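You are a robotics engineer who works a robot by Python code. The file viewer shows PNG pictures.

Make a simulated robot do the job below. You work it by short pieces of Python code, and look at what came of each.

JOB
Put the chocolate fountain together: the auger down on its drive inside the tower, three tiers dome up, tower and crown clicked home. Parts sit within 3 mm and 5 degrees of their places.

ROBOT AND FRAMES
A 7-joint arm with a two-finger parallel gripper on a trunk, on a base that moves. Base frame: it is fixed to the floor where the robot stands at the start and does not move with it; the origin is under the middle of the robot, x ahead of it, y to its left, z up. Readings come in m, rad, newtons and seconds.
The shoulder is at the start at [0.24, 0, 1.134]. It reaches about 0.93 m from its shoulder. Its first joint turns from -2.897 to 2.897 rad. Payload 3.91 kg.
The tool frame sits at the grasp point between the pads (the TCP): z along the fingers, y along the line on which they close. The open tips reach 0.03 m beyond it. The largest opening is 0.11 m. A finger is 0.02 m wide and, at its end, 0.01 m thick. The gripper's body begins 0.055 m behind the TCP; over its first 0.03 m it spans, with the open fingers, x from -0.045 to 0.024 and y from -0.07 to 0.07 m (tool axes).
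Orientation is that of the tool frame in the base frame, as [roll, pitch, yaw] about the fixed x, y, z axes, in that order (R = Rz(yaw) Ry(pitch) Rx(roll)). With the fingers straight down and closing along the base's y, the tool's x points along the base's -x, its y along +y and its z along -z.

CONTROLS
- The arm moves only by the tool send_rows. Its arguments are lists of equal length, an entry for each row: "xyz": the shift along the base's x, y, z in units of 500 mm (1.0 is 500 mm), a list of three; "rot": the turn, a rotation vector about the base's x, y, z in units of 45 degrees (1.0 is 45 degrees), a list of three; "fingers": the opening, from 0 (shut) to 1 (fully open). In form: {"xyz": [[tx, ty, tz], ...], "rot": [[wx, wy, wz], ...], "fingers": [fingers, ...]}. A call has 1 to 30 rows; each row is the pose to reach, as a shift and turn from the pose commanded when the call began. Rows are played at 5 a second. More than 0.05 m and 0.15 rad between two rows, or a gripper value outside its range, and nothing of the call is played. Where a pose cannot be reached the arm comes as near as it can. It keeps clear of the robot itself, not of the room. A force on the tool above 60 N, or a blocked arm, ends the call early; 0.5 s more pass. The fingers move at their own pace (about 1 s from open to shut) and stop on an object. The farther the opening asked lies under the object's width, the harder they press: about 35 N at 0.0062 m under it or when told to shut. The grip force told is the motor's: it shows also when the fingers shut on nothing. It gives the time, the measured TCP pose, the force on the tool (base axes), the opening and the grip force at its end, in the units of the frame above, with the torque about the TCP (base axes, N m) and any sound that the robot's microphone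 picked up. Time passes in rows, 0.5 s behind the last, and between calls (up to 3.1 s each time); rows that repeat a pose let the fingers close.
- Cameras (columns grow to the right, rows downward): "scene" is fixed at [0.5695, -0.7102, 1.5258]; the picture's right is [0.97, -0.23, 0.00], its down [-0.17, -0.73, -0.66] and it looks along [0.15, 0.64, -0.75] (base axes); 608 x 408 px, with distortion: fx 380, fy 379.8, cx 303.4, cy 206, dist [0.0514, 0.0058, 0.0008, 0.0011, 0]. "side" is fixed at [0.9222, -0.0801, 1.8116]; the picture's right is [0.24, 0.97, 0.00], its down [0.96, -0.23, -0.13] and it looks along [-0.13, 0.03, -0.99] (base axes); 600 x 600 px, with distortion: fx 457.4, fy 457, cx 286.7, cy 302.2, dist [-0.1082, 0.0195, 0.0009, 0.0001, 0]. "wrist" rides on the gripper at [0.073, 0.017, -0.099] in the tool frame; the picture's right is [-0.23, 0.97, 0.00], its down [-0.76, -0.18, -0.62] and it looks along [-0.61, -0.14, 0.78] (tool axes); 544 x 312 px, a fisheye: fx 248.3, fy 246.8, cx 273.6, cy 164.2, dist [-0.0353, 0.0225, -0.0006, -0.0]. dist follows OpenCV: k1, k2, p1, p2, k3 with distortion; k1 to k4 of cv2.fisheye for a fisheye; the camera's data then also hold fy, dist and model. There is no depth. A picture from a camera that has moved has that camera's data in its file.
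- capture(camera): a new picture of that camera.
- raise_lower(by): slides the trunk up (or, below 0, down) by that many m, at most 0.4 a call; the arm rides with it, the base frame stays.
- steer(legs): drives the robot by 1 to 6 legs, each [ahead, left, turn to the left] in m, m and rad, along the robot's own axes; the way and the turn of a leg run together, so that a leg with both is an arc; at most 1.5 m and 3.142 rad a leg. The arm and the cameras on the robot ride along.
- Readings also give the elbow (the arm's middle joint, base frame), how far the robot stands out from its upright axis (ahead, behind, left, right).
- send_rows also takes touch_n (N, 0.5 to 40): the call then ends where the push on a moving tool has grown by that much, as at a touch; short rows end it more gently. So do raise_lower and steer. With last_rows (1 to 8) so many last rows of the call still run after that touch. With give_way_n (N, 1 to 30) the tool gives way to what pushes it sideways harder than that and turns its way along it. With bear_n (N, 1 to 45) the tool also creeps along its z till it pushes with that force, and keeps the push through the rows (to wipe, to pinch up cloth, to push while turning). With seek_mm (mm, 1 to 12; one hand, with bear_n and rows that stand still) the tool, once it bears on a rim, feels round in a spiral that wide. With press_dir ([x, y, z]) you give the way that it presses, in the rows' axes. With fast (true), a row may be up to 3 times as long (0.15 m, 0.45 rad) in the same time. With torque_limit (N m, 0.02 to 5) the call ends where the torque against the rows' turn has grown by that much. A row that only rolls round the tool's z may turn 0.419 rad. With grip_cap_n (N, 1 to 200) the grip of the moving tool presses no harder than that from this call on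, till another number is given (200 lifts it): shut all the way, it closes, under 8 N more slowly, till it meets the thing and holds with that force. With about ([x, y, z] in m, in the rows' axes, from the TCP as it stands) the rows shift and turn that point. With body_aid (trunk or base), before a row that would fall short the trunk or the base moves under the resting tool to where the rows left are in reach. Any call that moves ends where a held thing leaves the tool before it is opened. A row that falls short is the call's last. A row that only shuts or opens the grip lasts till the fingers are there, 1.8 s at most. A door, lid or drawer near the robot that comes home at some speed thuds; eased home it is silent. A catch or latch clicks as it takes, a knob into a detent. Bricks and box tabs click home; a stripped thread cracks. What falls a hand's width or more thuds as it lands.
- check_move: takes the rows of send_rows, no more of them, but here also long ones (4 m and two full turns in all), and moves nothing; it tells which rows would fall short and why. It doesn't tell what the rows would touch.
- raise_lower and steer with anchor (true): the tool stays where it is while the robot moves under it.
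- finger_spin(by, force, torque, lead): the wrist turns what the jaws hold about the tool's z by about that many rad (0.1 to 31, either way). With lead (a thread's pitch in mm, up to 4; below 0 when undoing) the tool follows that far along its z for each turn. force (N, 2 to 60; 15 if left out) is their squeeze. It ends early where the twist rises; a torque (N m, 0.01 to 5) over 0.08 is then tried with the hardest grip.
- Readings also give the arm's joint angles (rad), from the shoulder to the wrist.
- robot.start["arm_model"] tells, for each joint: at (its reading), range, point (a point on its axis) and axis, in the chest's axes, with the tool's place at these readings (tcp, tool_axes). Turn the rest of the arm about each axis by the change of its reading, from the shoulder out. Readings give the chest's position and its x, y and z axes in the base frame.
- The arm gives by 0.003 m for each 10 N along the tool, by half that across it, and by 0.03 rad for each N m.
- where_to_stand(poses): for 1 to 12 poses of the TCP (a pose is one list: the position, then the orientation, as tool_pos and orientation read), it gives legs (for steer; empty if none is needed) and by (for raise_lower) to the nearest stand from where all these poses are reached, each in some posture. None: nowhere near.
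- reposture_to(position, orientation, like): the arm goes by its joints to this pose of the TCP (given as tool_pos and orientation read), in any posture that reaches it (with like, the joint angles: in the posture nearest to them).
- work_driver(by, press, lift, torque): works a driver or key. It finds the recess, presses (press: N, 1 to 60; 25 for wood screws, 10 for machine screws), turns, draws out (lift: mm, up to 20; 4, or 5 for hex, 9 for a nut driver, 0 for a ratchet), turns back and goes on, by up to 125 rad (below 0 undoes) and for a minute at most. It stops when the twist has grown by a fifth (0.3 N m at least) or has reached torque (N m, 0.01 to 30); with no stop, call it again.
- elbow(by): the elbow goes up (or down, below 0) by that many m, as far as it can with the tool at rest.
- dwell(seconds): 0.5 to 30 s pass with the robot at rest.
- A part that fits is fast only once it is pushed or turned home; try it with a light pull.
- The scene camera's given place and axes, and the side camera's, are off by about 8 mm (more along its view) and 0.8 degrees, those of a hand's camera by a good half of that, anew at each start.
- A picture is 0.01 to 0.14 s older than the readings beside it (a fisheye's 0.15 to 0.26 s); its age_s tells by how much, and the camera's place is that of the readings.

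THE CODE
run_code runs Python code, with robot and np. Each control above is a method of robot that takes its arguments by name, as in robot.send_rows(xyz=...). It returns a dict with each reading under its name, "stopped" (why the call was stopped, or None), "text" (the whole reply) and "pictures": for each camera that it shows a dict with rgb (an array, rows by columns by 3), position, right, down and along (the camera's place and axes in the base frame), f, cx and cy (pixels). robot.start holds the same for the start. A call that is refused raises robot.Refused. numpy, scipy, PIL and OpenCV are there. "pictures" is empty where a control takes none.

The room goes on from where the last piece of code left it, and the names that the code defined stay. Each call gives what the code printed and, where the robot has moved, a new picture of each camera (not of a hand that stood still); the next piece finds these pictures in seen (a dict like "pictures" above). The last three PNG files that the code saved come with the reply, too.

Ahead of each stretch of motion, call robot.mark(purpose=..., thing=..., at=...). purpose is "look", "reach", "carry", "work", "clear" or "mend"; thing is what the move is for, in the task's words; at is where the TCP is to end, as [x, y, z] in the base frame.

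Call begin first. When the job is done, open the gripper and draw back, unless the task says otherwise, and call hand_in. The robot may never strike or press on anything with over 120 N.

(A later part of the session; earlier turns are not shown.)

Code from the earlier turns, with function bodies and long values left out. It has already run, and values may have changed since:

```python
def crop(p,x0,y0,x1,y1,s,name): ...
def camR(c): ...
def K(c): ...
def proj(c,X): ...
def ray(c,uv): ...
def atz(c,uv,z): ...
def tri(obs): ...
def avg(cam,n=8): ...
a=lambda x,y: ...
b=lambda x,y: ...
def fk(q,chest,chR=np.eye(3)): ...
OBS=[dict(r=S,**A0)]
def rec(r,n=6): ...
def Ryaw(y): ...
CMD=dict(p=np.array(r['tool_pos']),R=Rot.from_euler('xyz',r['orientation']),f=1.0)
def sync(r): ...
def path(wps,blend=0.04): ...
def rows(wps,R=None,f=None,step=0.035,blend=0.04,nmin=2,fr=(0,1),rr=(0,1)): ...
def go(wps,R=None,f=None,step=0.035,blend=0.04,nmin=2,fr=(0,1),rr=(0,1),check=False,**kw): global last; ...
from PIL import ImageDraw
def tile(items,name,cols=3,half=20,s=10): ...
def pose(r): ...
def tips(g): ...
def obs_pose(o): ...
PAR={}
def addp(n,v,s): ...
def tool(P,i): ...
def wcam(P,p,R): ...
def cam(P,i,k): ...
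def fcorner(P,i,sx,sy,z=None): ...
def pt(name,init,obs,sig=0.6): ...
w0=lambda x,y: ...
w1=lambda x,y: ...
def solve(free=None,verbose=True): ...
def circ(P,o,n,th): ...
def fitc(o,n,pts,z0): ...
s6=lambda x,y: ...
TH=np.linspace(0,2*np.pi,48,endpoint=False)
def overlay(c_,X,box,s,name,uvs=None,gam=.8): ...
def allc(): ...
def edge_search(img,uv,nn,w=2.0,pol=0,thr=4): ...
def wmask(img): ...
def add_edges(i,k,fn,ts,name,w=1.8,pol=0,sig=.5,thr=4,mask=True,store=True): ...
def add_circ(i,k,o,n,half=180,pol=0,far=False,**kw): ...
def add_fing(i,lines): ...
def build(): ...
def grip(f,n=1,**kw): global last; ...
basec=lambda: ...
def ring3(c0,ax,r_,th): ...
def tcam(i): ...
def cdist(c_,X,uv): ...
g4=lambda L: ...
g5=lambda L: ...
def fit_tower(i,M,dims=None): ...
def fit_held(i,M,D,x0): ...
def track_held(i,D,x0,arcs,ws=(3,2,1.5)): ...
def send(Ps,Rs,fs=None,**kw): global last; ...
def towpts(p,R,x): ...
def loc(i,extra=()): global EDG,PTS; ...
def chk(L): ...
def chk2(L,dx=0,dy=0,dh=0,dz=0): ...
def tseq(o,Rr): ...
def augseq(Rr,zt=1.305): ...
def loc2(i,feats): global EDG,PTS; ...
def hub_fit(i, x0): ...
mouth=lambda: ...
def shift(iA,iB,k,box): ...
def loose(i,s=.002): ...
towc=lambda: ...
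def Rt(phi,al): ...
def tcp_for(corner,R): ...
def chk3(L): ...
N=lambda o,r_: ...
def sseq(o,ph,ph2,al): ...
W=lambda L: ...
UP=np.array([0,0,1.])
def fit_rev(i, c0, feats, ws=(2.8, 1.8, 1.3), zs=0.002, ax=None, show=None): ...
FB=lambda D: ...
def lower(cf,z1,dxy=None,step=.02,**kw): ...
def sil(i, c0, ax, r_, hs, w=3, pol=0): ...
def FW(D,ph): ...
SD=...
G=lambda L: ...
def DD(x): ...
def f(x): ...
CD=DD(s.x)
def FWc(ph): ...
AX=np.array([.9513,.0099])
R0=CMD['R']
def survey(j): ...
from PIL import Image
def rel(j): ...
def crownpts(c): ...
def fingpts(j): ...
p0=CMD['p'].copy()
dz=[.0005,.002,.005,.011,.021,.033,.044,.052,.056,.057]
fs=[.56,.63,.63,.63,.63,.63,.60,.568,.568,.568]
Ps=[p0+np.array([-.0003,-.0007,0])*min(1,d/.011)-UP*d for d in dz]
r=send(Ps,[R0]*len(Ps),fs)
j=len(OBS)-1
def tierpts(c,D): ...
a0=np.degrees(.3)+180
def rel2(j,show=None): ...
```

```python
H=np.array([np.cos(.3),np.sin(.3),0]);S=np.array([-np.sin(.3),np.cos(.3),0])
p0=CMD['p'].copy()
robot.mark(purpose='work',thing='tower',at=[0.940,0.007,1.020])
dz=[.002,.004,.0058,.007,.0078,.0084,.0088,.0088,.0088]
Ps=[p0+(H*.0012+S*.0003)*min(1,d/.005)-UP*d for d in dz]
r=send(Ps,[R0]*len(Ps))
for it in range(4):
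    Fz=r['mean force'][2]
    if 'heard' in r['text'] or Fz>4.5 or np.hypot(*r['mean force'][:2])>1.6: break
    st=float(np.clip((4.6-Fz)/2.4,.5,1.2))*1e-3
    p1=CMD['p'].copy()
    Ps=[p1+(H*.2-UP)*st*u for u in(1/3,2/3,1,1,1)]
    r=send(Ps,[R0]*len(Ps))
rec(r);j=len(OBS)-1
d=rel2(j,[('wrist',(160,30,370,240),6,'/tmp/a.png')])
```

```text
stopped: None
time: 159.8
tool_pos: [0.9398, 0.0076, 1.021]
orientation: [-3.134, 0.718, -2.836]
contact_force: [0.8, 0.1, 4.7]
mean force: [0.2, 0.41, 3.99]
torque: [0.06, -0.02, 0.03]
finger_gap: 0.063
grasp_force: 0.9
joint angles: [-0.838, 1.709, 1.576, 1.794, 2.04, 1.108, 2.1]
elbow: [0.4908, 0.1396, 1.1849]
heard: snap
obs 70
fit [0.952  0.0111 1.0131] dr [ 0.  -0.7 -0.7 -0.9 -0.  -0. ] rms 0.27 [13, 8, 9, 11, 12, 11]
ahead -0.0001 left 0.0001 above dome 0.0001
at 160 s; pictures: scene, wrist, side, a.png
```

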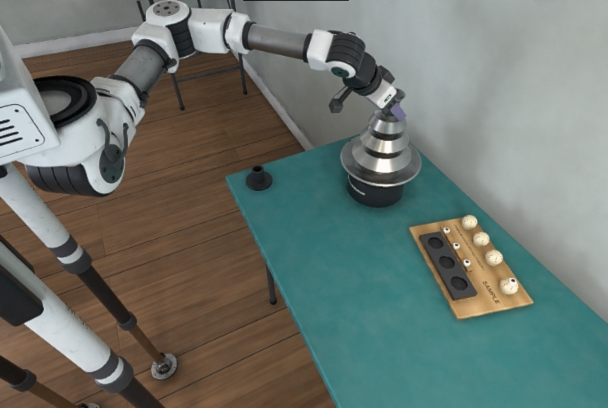

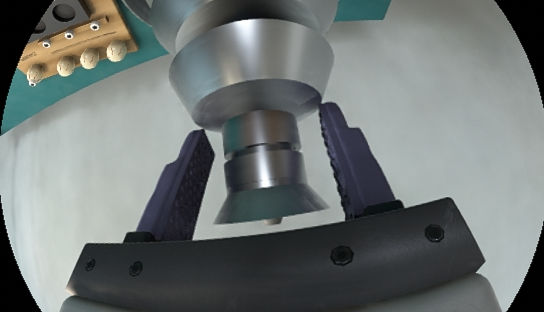

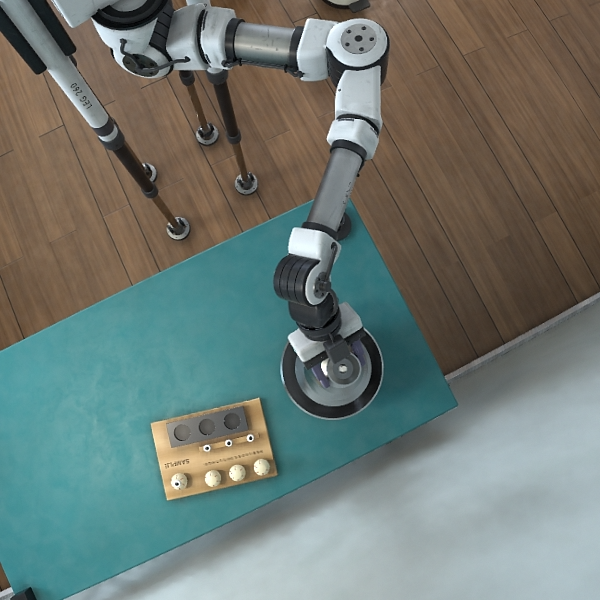

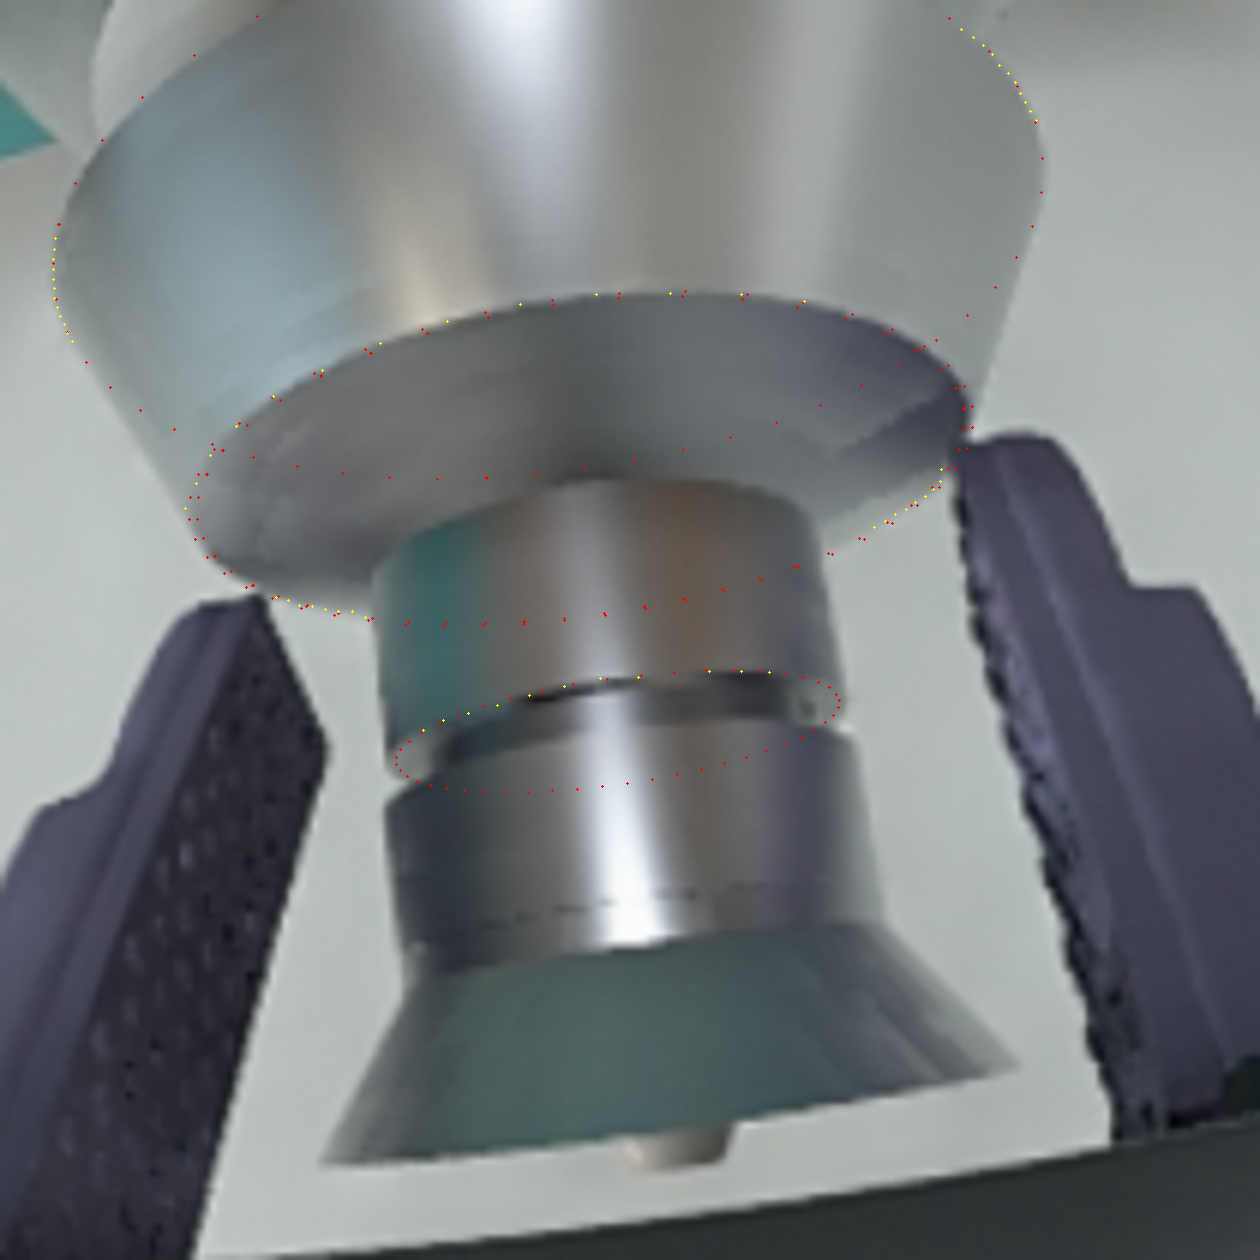

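```python
p0=CMD['p'].copy()
robot.mark(purpose='clear',thing='tower',at=[0.940,0.0075,1.032])
dz=[.0005,.001,.0016,.0024,.004,.007,.010,.012]
fs=[.568]*5+[.62,.68,.72]
Ps=[p0+UP*d for d in dz]
r=send(Ps,[R0]*len(Ps),fs);rec(r);j=len(OBS)-1
```

```text
stopped: None
time: 161.7
tool_pos: [0.9412, 0.0069, 1.0313]
orientation: [-3.137, 0.719, -2.838]
contact_force: [-0.5, 0.4, -0.1]
torque: [0.04, -0.01, 0.03]
finger_gap: 0.0795
grasp_force: 0.1
joint angles: [-0.836, 1.724, 1.56, 1.789, 2.014, 1.117, 2.112]
elbow: [0.4897, 0.1317, 1.19]
obs 71
at 162 s; pictures: scene, wrist, side
```

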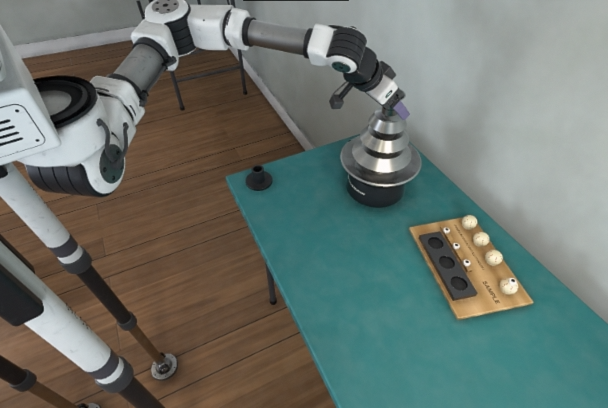

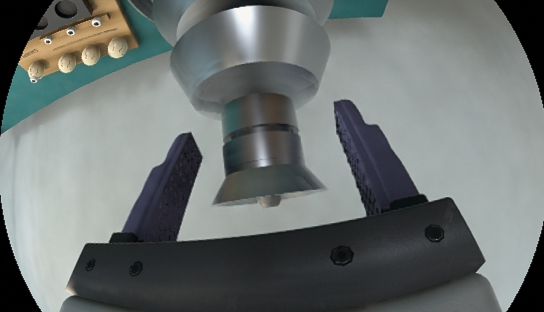

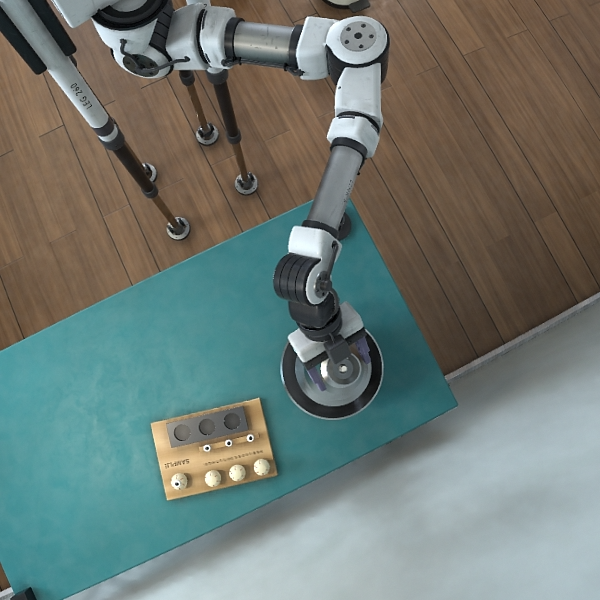

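```python
for i in (9,17,18,56,58,60,61,62,63,64,65,66,67,70):
    r_=OBS[i]['r'];print(i,{k:(type(v).__name__,v) for k,v in r_.items() if 'hear' in k or 'sound' in k})
ims=[]
for i in (56,58,63,64,65,66,67,69,71):
    c_=cam(PAR,i,'wrist');uv=proj(c_,np.array([[*AX,1.025]]))[0].astype(int)
    t=Image.fromarray(np.clip(255*(c_['rgb']/255.)**.75,0,255).astype(np.uint8)).crop((uv[0]-70,uv[1]-60,uv[0]+70,uv[1]+60)).resize((560,480),Image.BICUBIC);ImageDraw.Draw(t).text((3,3),str(i),fill=(255,255,0));ims.append(t)
im=Image.new('RGB',(560*3,480*3))
for k_,t in enumerate(ims): im.paste(t,((k_%3)*560,(k_//3)*480))
im.save('/tmp/a.png')
for i in (65,66,67,68,69,70,71):
    print(i);survey(i)
```

```text
9 {'heard': ('str', 'snap')}
17 {'heard': ('str', 'pop')}
18 {'heard': ('str', 'snap')}
56 {'heard': ('str', 'snap')}
58 {'heard': ('str', 'pop')}
60 {'heard': ('str', 'snap')}
61 {'heard': ('str', 'pop')}
62 {'heard': ('str', 'snap')}
63 {'heard': ('str', 'pop')}
64 {'heard': ('str', 'snap')}
65 {'heard': ('str', 'pop')}
66 {'heard': ('str', 'snap')}
67 {'heard': ('str', 'pop')}
70 {'heard': ('str', 'snap')}
65
fit [0.9514 0.0099 0.9156] dr [ 0.3 -0. ] rms 0.14 [25, 20]
fit [0.951  0.0096 0.9659] dr [ 0.3 -0.1] rms 0.25 [13, 20]
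fit [0.9514 0.0094 1.0127] dr [ 0.2  0.  -0.1] rms 0.27 [16, 19, 13]
fit [0.9515 0.0101 1.044 ] dr [-0.2 -0.5] rms 0.14 [17, 30]
66
fit [0.9514 0.0095 0.9154] dr [ 0.2 -0.1] rms 0.12 [25, 20]
fit [0.9511 0.0092 0.9659] dr [ 0.2 -0.1] rms 0.22 [16, 20]
fit [0.9515 0.0087 1.0126] dr [ 0.1 -0.1 -0.1] rms 0.21 [15, 17, 13]
fit [0.9518 0.0081 1.044 ] dr [-0.  -0.4] rms 0.14 [16, 29]
67
fit [0.951  0.0102 0.9158] dr [ 0.3 -0. ] rms 0.12 [25, 20]
fit [0.9506 0.0105 0.9658] dr [ 0.5 -0. ] rms 0.26 [16, 20]
fit [0.9509 0.01   1.0126] dr [ 0.1 -0.  -0.1] rms 0.29 [15, 19, 14]
fit [0.9512 0.0098 1.044 ] dr [-0.1 -0.3] rms 0.13 [16, 29]
68
fit [0.9511 0.0102 0.9157] dr [ 0.3 -0. ] rms 0.12 [25, 20]
fit [0.9506 0.0104 0.9658] dr [ 0.4 -0.1] rms 0.22 [15, 20]
fit [0.9509 0.01   1.0126] dr [ 0.1 -0.  -0.1] rms 0.28 [15, 19, 14]
fit [0.9512 0.0098 1.044 ] dr [-0.1 -0.3] rms 0.14 [16, 27]
69
fit [0.9511 0.0102 0.9158] dr [ 0.2 -0. ] rms 0.12 [25, 20]
fit [0.9505 0.0103 0.9659] dr [ 0.3 -0.1] rms 0.22 [16, 20]
fit [0.9511 0.0102 1.0124] dr [-0.  -0.  -0.2] rms 0.27 [16, 19, 16]
fit [0.9511 0.0096 1.044 ] dr [ 0.1 -0.2] rms 0.12 [17, 27]
70
fit [0.951  0.0103 0.9158] dr [ 0.3 -0. ] rms 0.13 [25, 20]
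fit [0.9506 0.0103 0.9659] dr [ 0.4 -0. ] rms 0.18 [17, 20]
fit [0.9514 0.0102 1.0124] dr [-0.1  0.  -0.1] rms 0.25 [17, 18, 13]
fit [0.9512 0.0098 1.044 ] dr [-0.1 -0.3] rms 0.11 [17, 29]
71
fit [0.951  0.0103 0.9158] dr [0.3 0. ] rms 0.13 [24, 20]
fit [0.9507 0.0104 0.9658] dr [ 0.4 -0. ] rms 0.24 [15, 20]
fit [0.9509 0.0096 1.0129] dr [ 0.4 -0.1 -0. ] rms 0.29 [15, 19, 13]
fit [0.9512 0.0098 1.044 ] dr [-0.  -0.3] rms 0.18 [17, 26]
at 162 s; pictures: a.png
```

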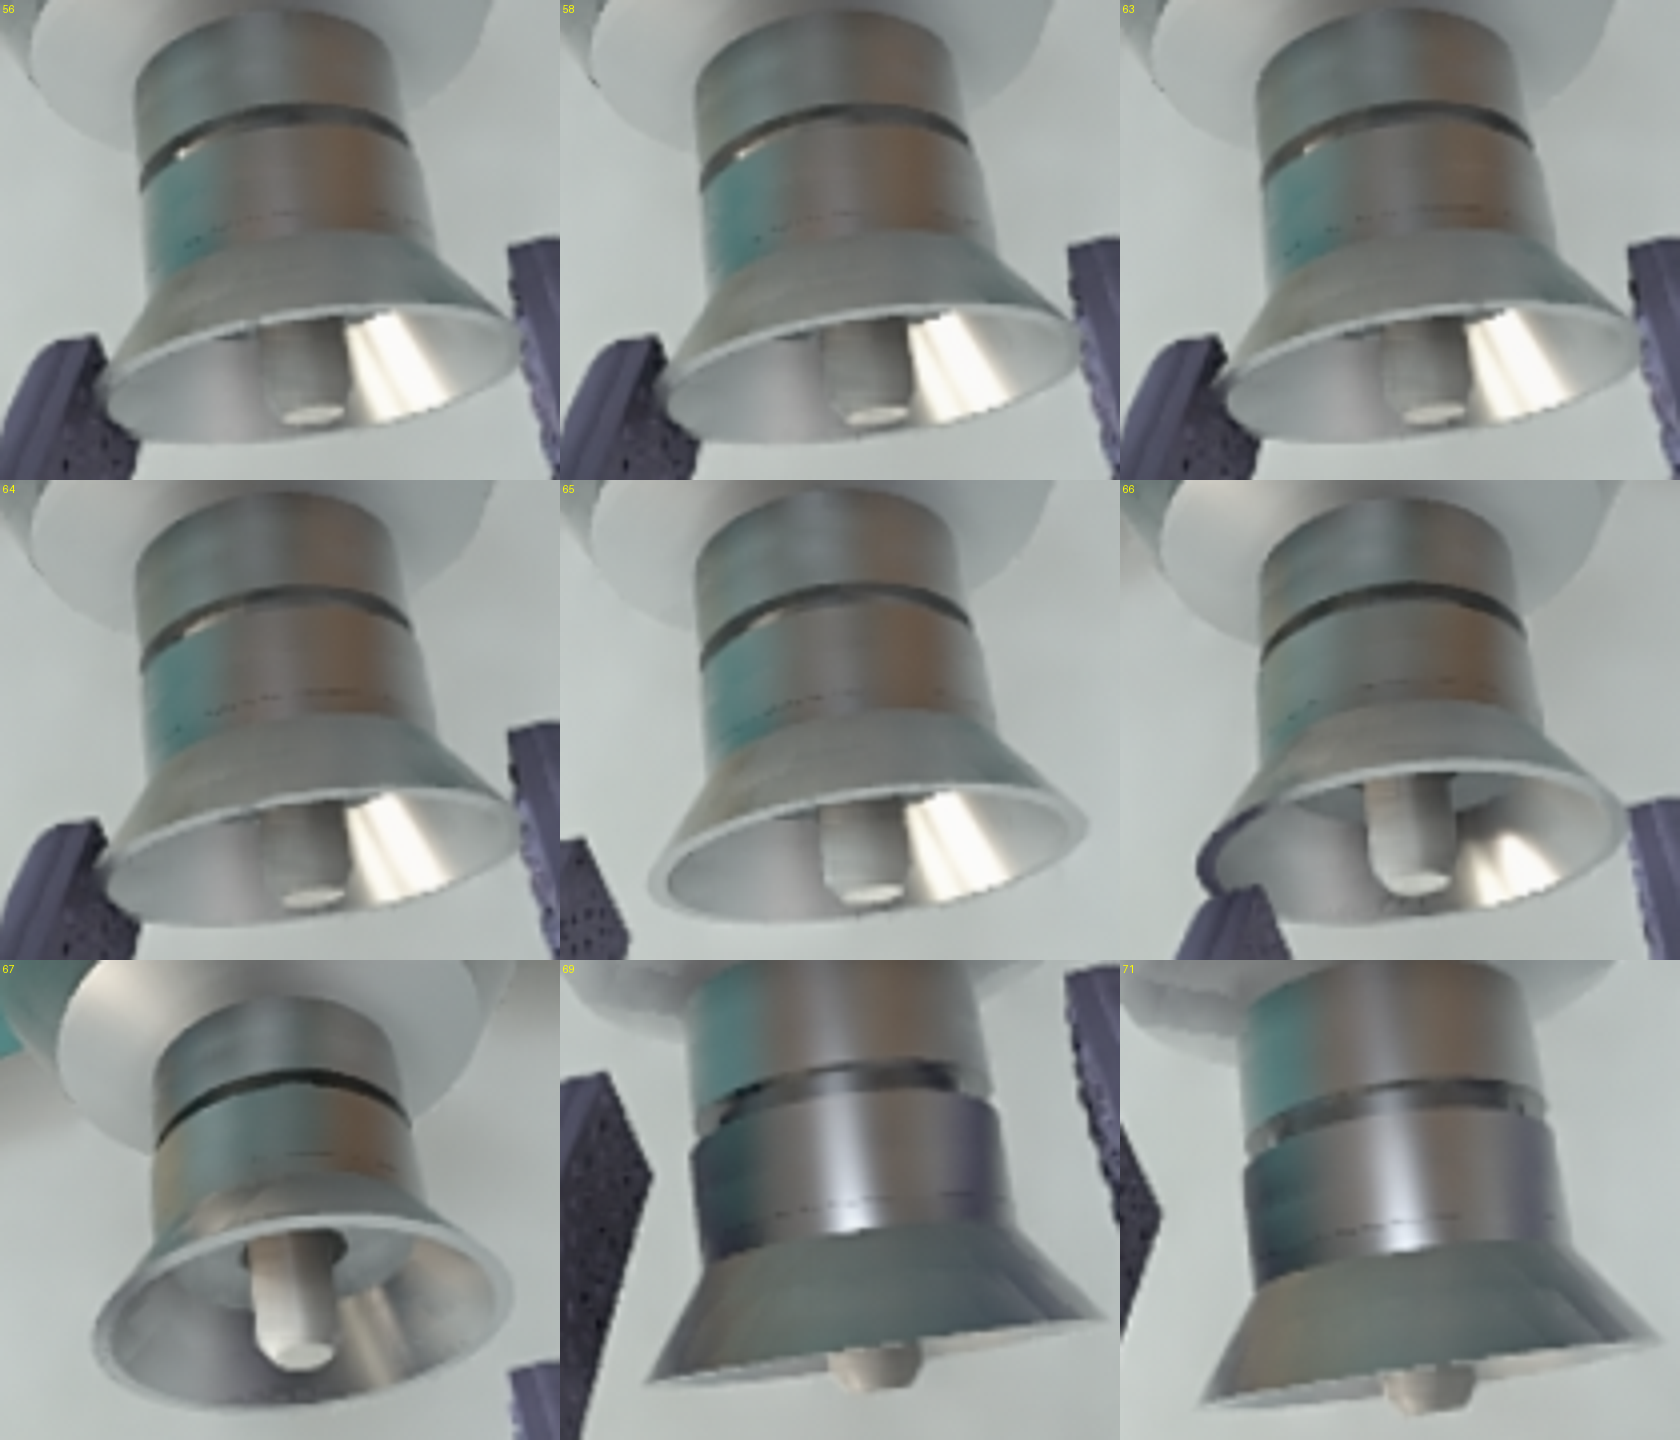

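```python
p0=CMD['p'].copy()
robot.mark(purpose='reach',thing='crown',at=[0.938,0.0065,1.0613])
us=[.08,.28,.55,.8,.95,1]
Ps=[p0+(-H*.0025+UP*.030)*u for u in us]
r=send(Ps,[R0]*len(Ps),[.72,.70,.67,.64,.61,.61]);rec(r);j=len(OBS)-1
for i in(63,64,65):
    print(i,shift(i,j,'wrist',(225,95,300,160)))
overlay(cam(PAR,j,'wrist'),np.vstack([crownpts(np.r_[AX,1.044]),fingpts(j)]),(170,50,370,200),6,'/tmp/a.png')
overlay(cam(PAR,63,'wrist'),np.vstack([crownpts(np.r_[AX,1.044]),fingpts(63)]),(170,50,370,200),6,'/tmp/b.png')
```

```text
stopped: None
time: 163.2
tool_pos: [0.9385, 0.0081, 1.061]
orientation: [-3.139, 0.719, -2.84]
contact_force: [0.2, -0.2, 0.6]
torque: [-0.02, 0.03, 0.0]
finger_gap: 0.0667
grasp_force: 0.1
joint angles: [-0.841, 1.752, 1.51, 1.782, 1.963, 1.154, 2.142]
elbow: [0.4878, 0.1355, 1.2028]
obs 72
63 (0.994, array([-0.35,  0.55]))
64 (0.99, array([-0.28,  0.52]))
65 (0.991, array([-0.16,  1.37]))
at 163 s; pictures: scene, wrist, side, a.png, b.png
```

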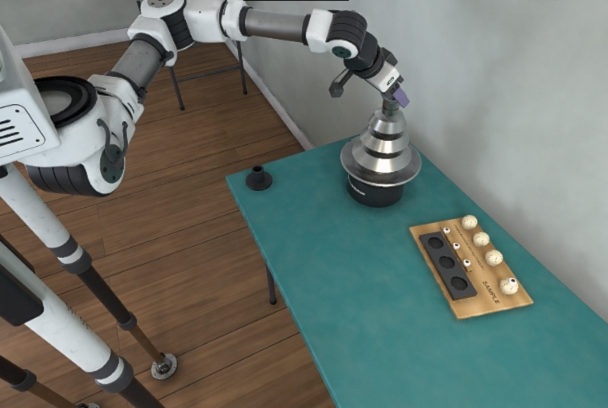

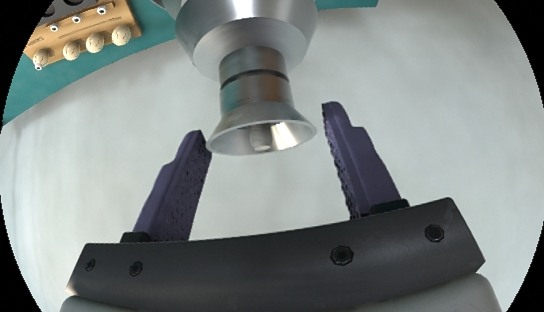

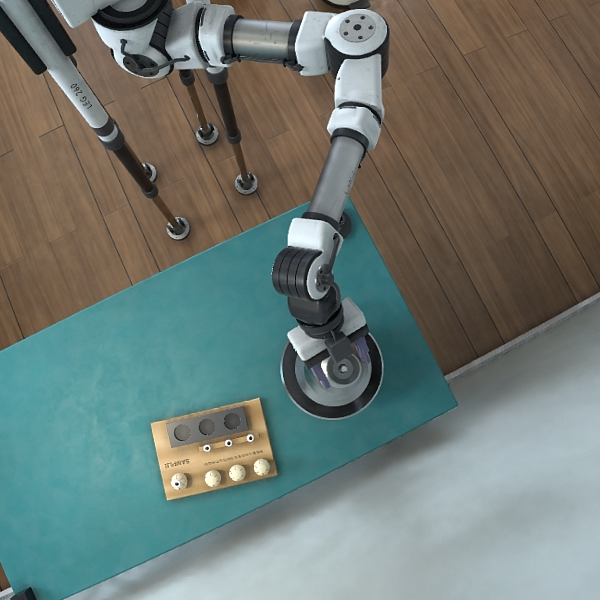

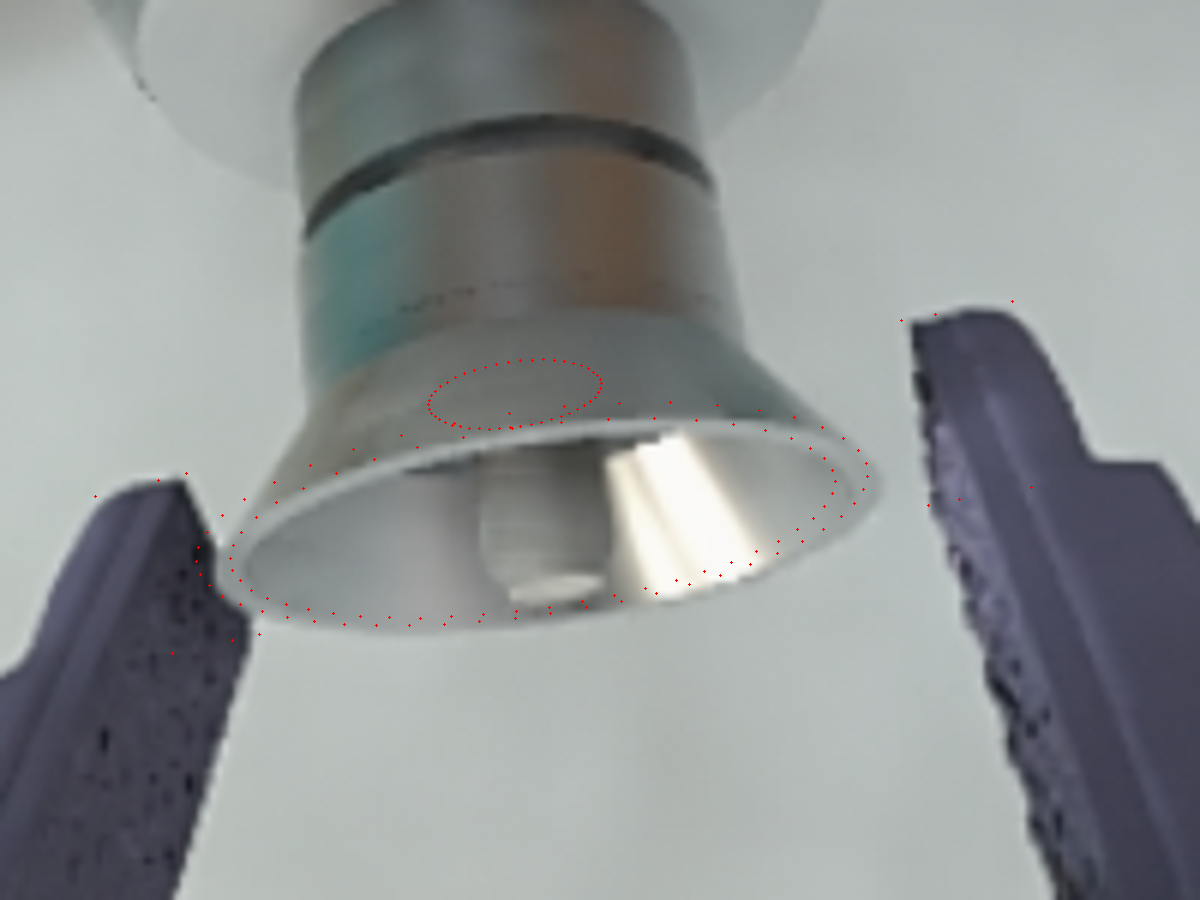

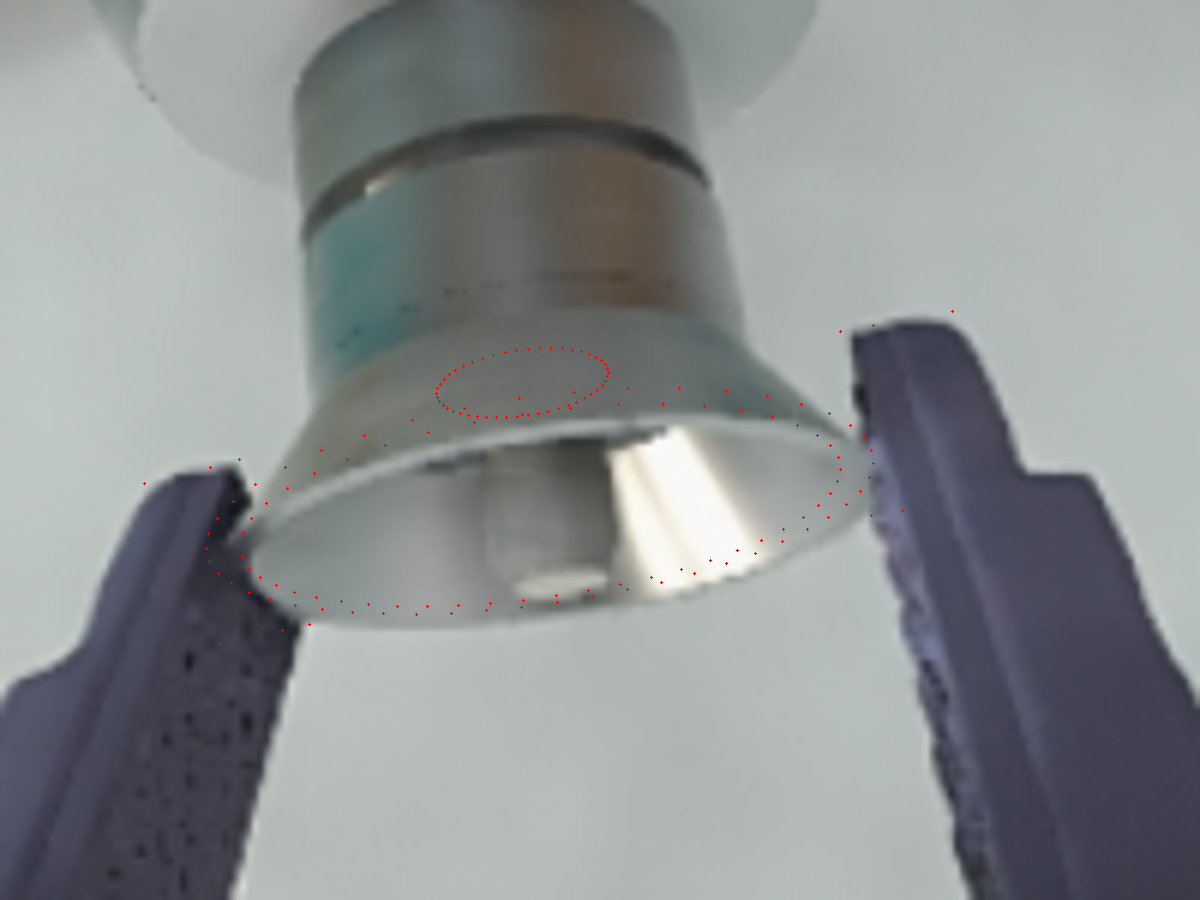

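```python
p0=CMD['p'].copy()
robot.mark(purpose='work',thing='crown',at=[0.938,0.0075,1.062])
r=send([p0]*3,[R0]*3,[0,0,0],grip_cap_n=5)
F0=np.array(r.get('mean force',r['contact_force']))
if r['finger_gap']<.061:
    Ps=[p0+UP*d for d in(.0004,.0008,.0011,.0011,.0011)]
    r=send(Ps,[R0]*5,[0]*5)
rec(r);j=len(OBS)-1
print('crown',shift(72,j,'wrist',(225,100,300,160)),'tier',shift(72,j,'wrist',(190,10,310,66)))
crop(OBS[j]['wrist'],170,20,370,200,5,'/tmp/a.png')
```

```text
stopped: None
time: 165.0
tool_pos: [0.9381, 0.008, 1.0609]
orientation: [-3.135, 0.717, -2.838]
contact_force: [-0.4, 0.3, -0.5]
mean force: [0.44, -0.4, 0.05]
torque: [-0.03, 0.0, -0.01]
finger_gap: 0.0564
grasp_force: 4.1
joint angles: [-0.843, 1.752, 1.508, 1.784, 1.963, 1.152, 2.142]
elbow: [0.4898, 0.1353, 1.2003]
heard: pop, pop
stopped: None
time: 166.1
tool_pos: [0.9372, 0.0054, 1.0613]
orientation: [-3.135, 0.717, -2.838]
contact_force: [0.5, 0.0, 0.2]
mean force: [0.11, 0.01, 0.6]
torque: [-0.05, 0.03, -0.01]
finger_gap: 0.0565
grasp_force: 4.9
joint angles: [-0.843, 1.754, 1.506, 1.784, 1.962, 1.152, 2.143]
elbow: [0.4898, 0.1353, 1.2003]
heard: snap
obs 73
crown (0.986, array([ 0.03, -1.42])) tier (0.993, array([-0.33, -1.78]))
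at 166 s; pictures: scene, wrist, side, a.png
```

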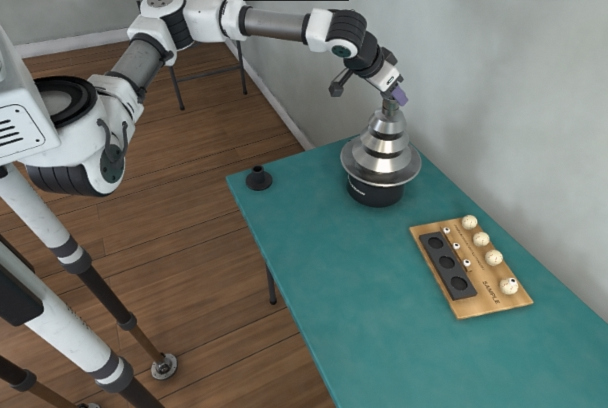

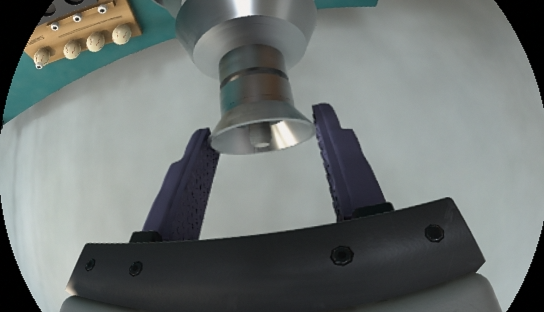

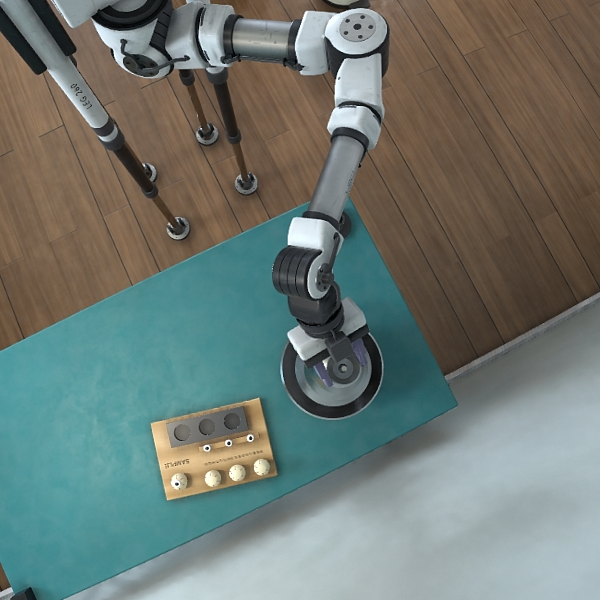

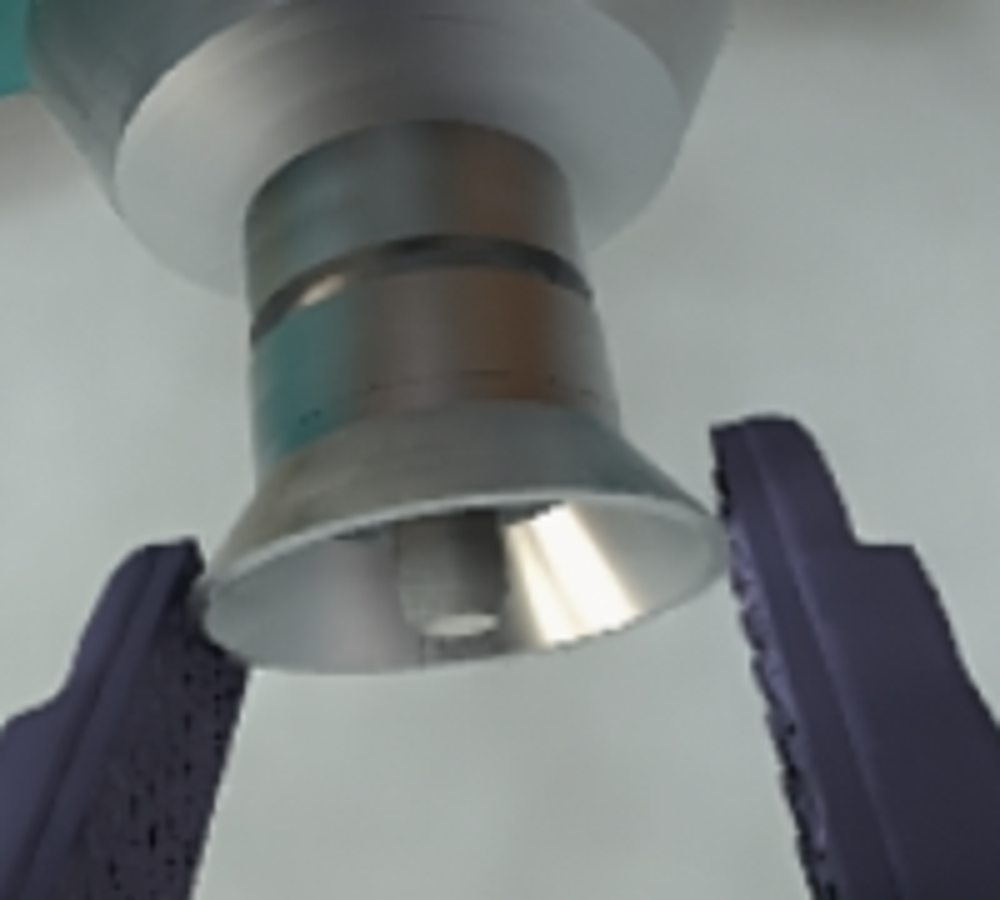

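```python
survey(72);survey(73)
print('bg',shift(72,73,'wrist',(30,10,140,60)))
print(CMD['p'])
```

```text
fit [0.951  0.0103 0.9158] dr [ 0.3 -0. ] rms 0.13 [24, 20]
fit [0.9506 0.0104 0.9659] dr [ 0.3 -0. ] rms 0.21 [17, 20]
fit [0.9512 0.0101 1.0124] dr [-0.1 -0.  -0.2] rms 0.24 [17, 19, 13]
fit [0.9513 0.0098 1.044 ] dr [-0.1 -0.4] rms 0.11 [17, 30]
fit [0.9511 0.0103 0.9158] dr [ 0.2 -0. ] rms 0.14 [25, 20]
fit [0.9509 0.0103 0.9658] dr [ 0.2 -0.1] rms 0.24 [17, 20]
fit [0.9509 0.0101 1.0125] dr [ 0.  -0.  -0.1] rms 0.19 [15, 19, 13]
fit [0.9508 0.0102 1.044 ] dr [-0.  -0.3] rms 0.12 [17, 30]
bg (0.986, array([ 0.53, -0.95]))
[0.9385 0.0067 1.0681]
at 166 s; pictures: none, as the robot has not moved
```

```python
LAT=1
def count(r):
    global LAT
    for s_ in r.get('heard','').split(','):
        s_=s_.strip()
        LAT+=(s_=='snap')-(s_=='pop')
    print('>>> latched',LAT);return r
p0=CMD['p'].copy()
robot.mark(purpose='mend',thing='crown',at=[0.938,0.007,1.061])
r=count(send([p0-UP*d for d in(0,.0002,.0006,.001,.0014,.0017,.0017,.0017)],[R0]*8,[0]*8,grip_cap_n=200))
for it in range(3):
    Fz=r['mean force'][2]
    if LAT>=2 or Fz>5.5 or np.hypot(*r['mean force'][:2])>2: break
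    st=float(np.clip((4.6-Fz)/2.4,.5,1.2))*1e-3
    p1=CMD['p'].copy()
    r=count(send([p1+(H*.2-UP)*st*u for u in(.5,1,1,1)],[R0]*4))
rec(r);j=len(OBS)-1;survey(j)
crop(OBS[j]['wrist'],170,20,370,200,5,'/tmp/a.png')
```

```text
stopped: None
time: 167.8
tool_pos: [0.9373, 0.0052, 1.0608]
orientation: [-3.137, 0.718, -2.84]
contact_force: [1.1, 0.7, 3.2]
mean force: [0.5, -0.08, 2.6]
torque: [0.03, -0.05, 0.01]
finger_gap: 0.0555
grasp_force: 32.1
joint angles: [-0.843, 1.754, 1.508, 1.785, 1.965, 1.15, 2.142]
elbow: [0.4898, 0.1353, 1.2003]
heard: snap
>>> latched 2
obs 74
fit [0.951  0.0103 0.9158] dr [ 0.3 -0. ] rms 0.14 [25, 20]
fit [0.9509 0.0102 0.9658] dr [ 0.1 -0.1] rms 0.27 [16, 20]
fit [0.9508 0.0102 1.0125] dr [ 0.2 -0.1 -0.1] rms 0.26 [17, 19, 14]
fit [0.9508 0.0101 1.044 ] dr [-0.1 -0.4] rms 0.12 [17, 30]
at 168 s; pictures: scene, wrist, side, a.png
```

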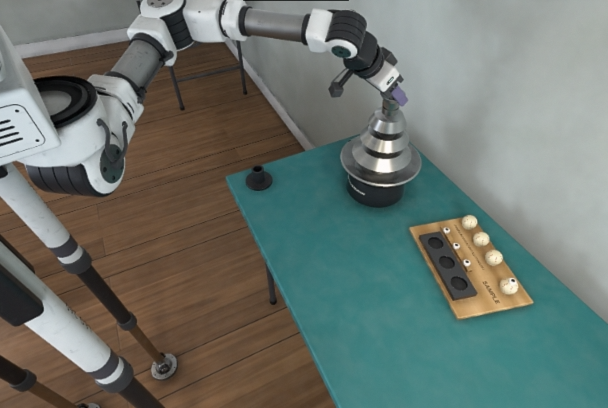

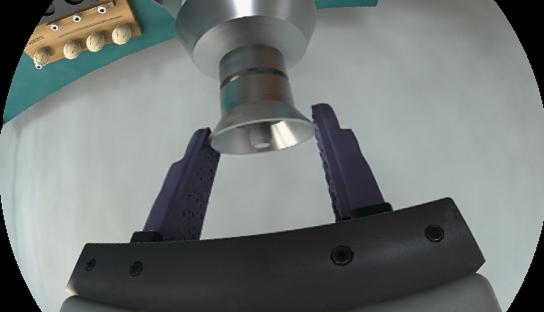

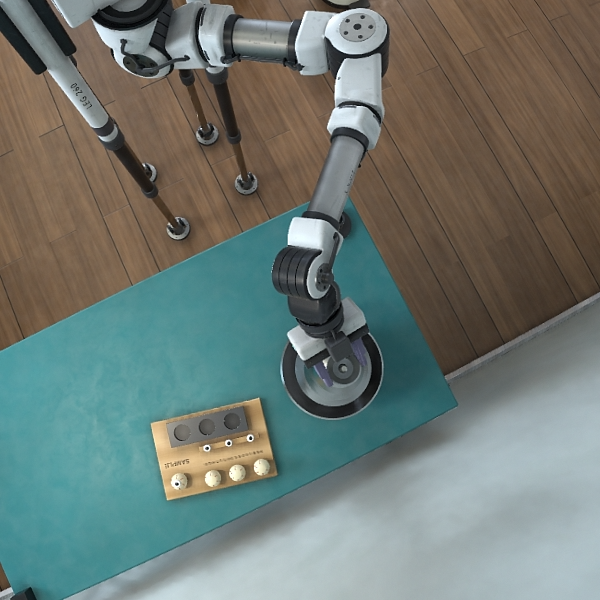

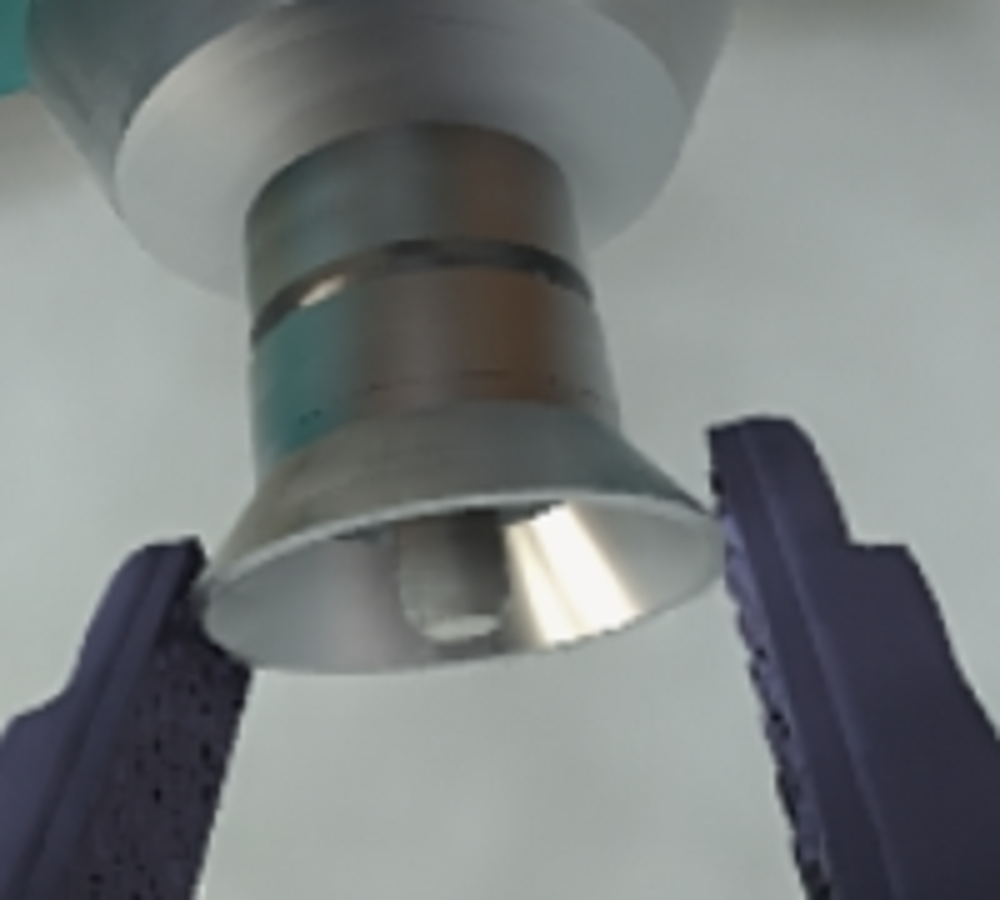

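```python
p0=CMD['p'].copy()
robot.mark(purpose='clear',thing='crown',at=[0.937,0.006,1.061])
r=count(send([p0],[R0],[.75]))
rec(r);j=len(OBS)-1;survey(j)
crop(OBS[j]['wrist'],170,20,370,200,5,'/tmp/a.png')
```

```text
stopped: None
time: 168.6
tool_pos: [0.937, 0.0076, 1.061]
orientation: [-3.137, 0.718, -2.84]
contact_force: [1.0, -1.2, -0.4]
mean force: [0.12, 0.08, 0.71]
torque: [-0.01, -0.02, -0.04]
finger_gap: 0.0823
grasp_force: 0.0
joint angles: [-0.843, 1.752, 1.51, 1.785, 1.965, 1.152, 2.142]
elbow: [0.4898, 0.1353, 1.2003]
heard: pop
>>> latched 1
obs 75
fit [0.9509 0.0104 0.9156] dr [0.4 0. ] rms 0.22 [25, 20]
fit [0.9507 0.0104 0.9658] dr [ 0.3 -0.1] rms 0.22 [14, 20]
fit [0.9508 0.0093 1.013 ] dr [ 0.5 -0.1 -0.1] rms 0.26 [16, 19, 13]
fit [0.9513 0.0099 1.044 ] dr [-0.1 -0.4] rms 0.11 [17, 30]
at 169 s; pictures: scene, wrist, side, a.png
```

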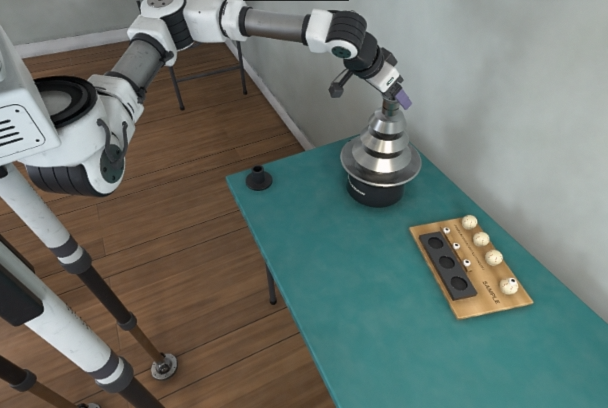

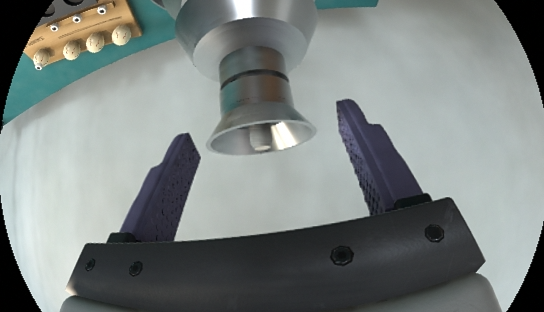

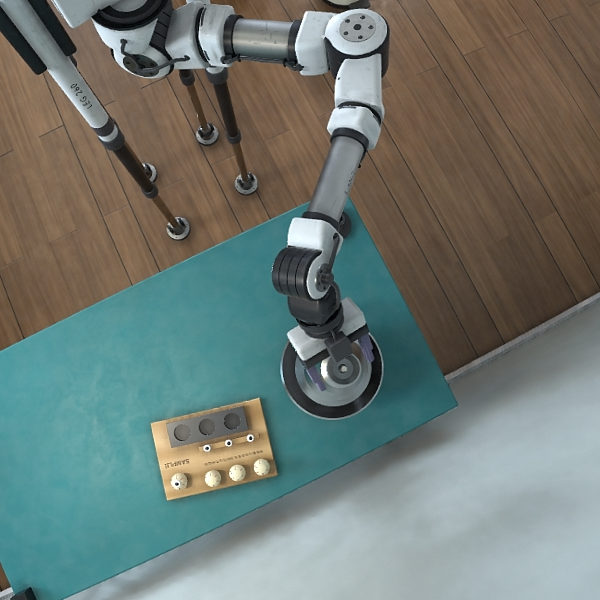

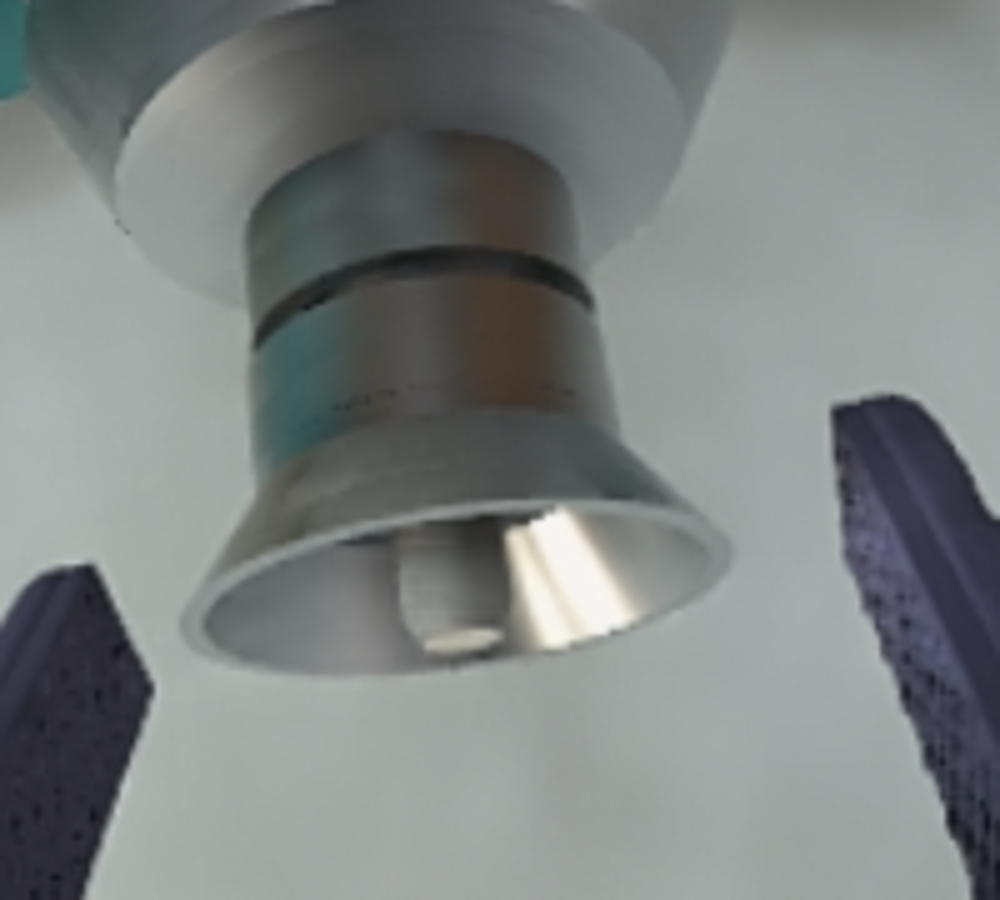

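```python
pT=np.array([0.9398,0.0068,1.0338])+H*.0012+S*.0003-UP*.0088
p0=CMD['p'].copy();D_=p0[2]-pT[2];print(D_)
robot.mark(purpose='mend',thing='tower',at=[0.940,0.0075,1.021])
hs=[D_-.003,D_-.010,D_-.020,.012,.007,.0048,.003,.0018,.001,.0005,.0002,.0002,.0002]
fs=[.72,.67,.62,.568]+[.568]*9
Ps=[np.r_[p0[:2]+(pT[:2]-p0[:2])*min(1,(D_-h)/(D_-.007)),pT[2]+h] for h in hs]
r=count(send(Ps,[R0]*len(Ps),fs))
for it in range(3):
    Fz=r['mean force'][2]
    if LAT>=2 or Fz>4.8 or np.hypot(*r['mean force'][:2])>1.6: break
    st=float(np.clip((4.2-Fz)/2.4,.5,1.0))*1e-3
    p1=CMD['p'].copy()
    r=count(send([p1+(H*.2-UP)*st*u for u in(.5,1,1,1)],[R0]*4))
rec(r);j=len(OBS)-1
d=rel2(j,[('wrist',(160,30,370,240),5,'/tmp/a.png')])
```

```text
0.04139820429024832
stopped: None
time: 171.3
tool_pos: [0.9403, 0.0083, 1.0206]
orientation: [-3.135, 0.72, -2.837]
contact_force: [0.1, 0.0, 2.9]
mean force: [-0.33, -0.24, 3.29]
torque: [0.02, -0.04, 0.04]
finger_gap: 0.0629
grasp_force: 1.4
joint angles: [-0.838, 1.705, 1.573, 1.794, 2.042, 1.108, 2.103]
elbow: [0.4917, 0.1369, 1.1834]
heard: snap
>>> latched 2
obs 76
fit [0.9522 0.0114 1.0127] dr [-0.  -0.5 -0.5 -1.4  0.1  0.1] rms 0.31 [13, 10, 9, 11, 12, 11]
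ahead 0.0001 left 0.0003 above dome 0.0003
at 171 s; pictures: scene, wrist, side, a.png
```

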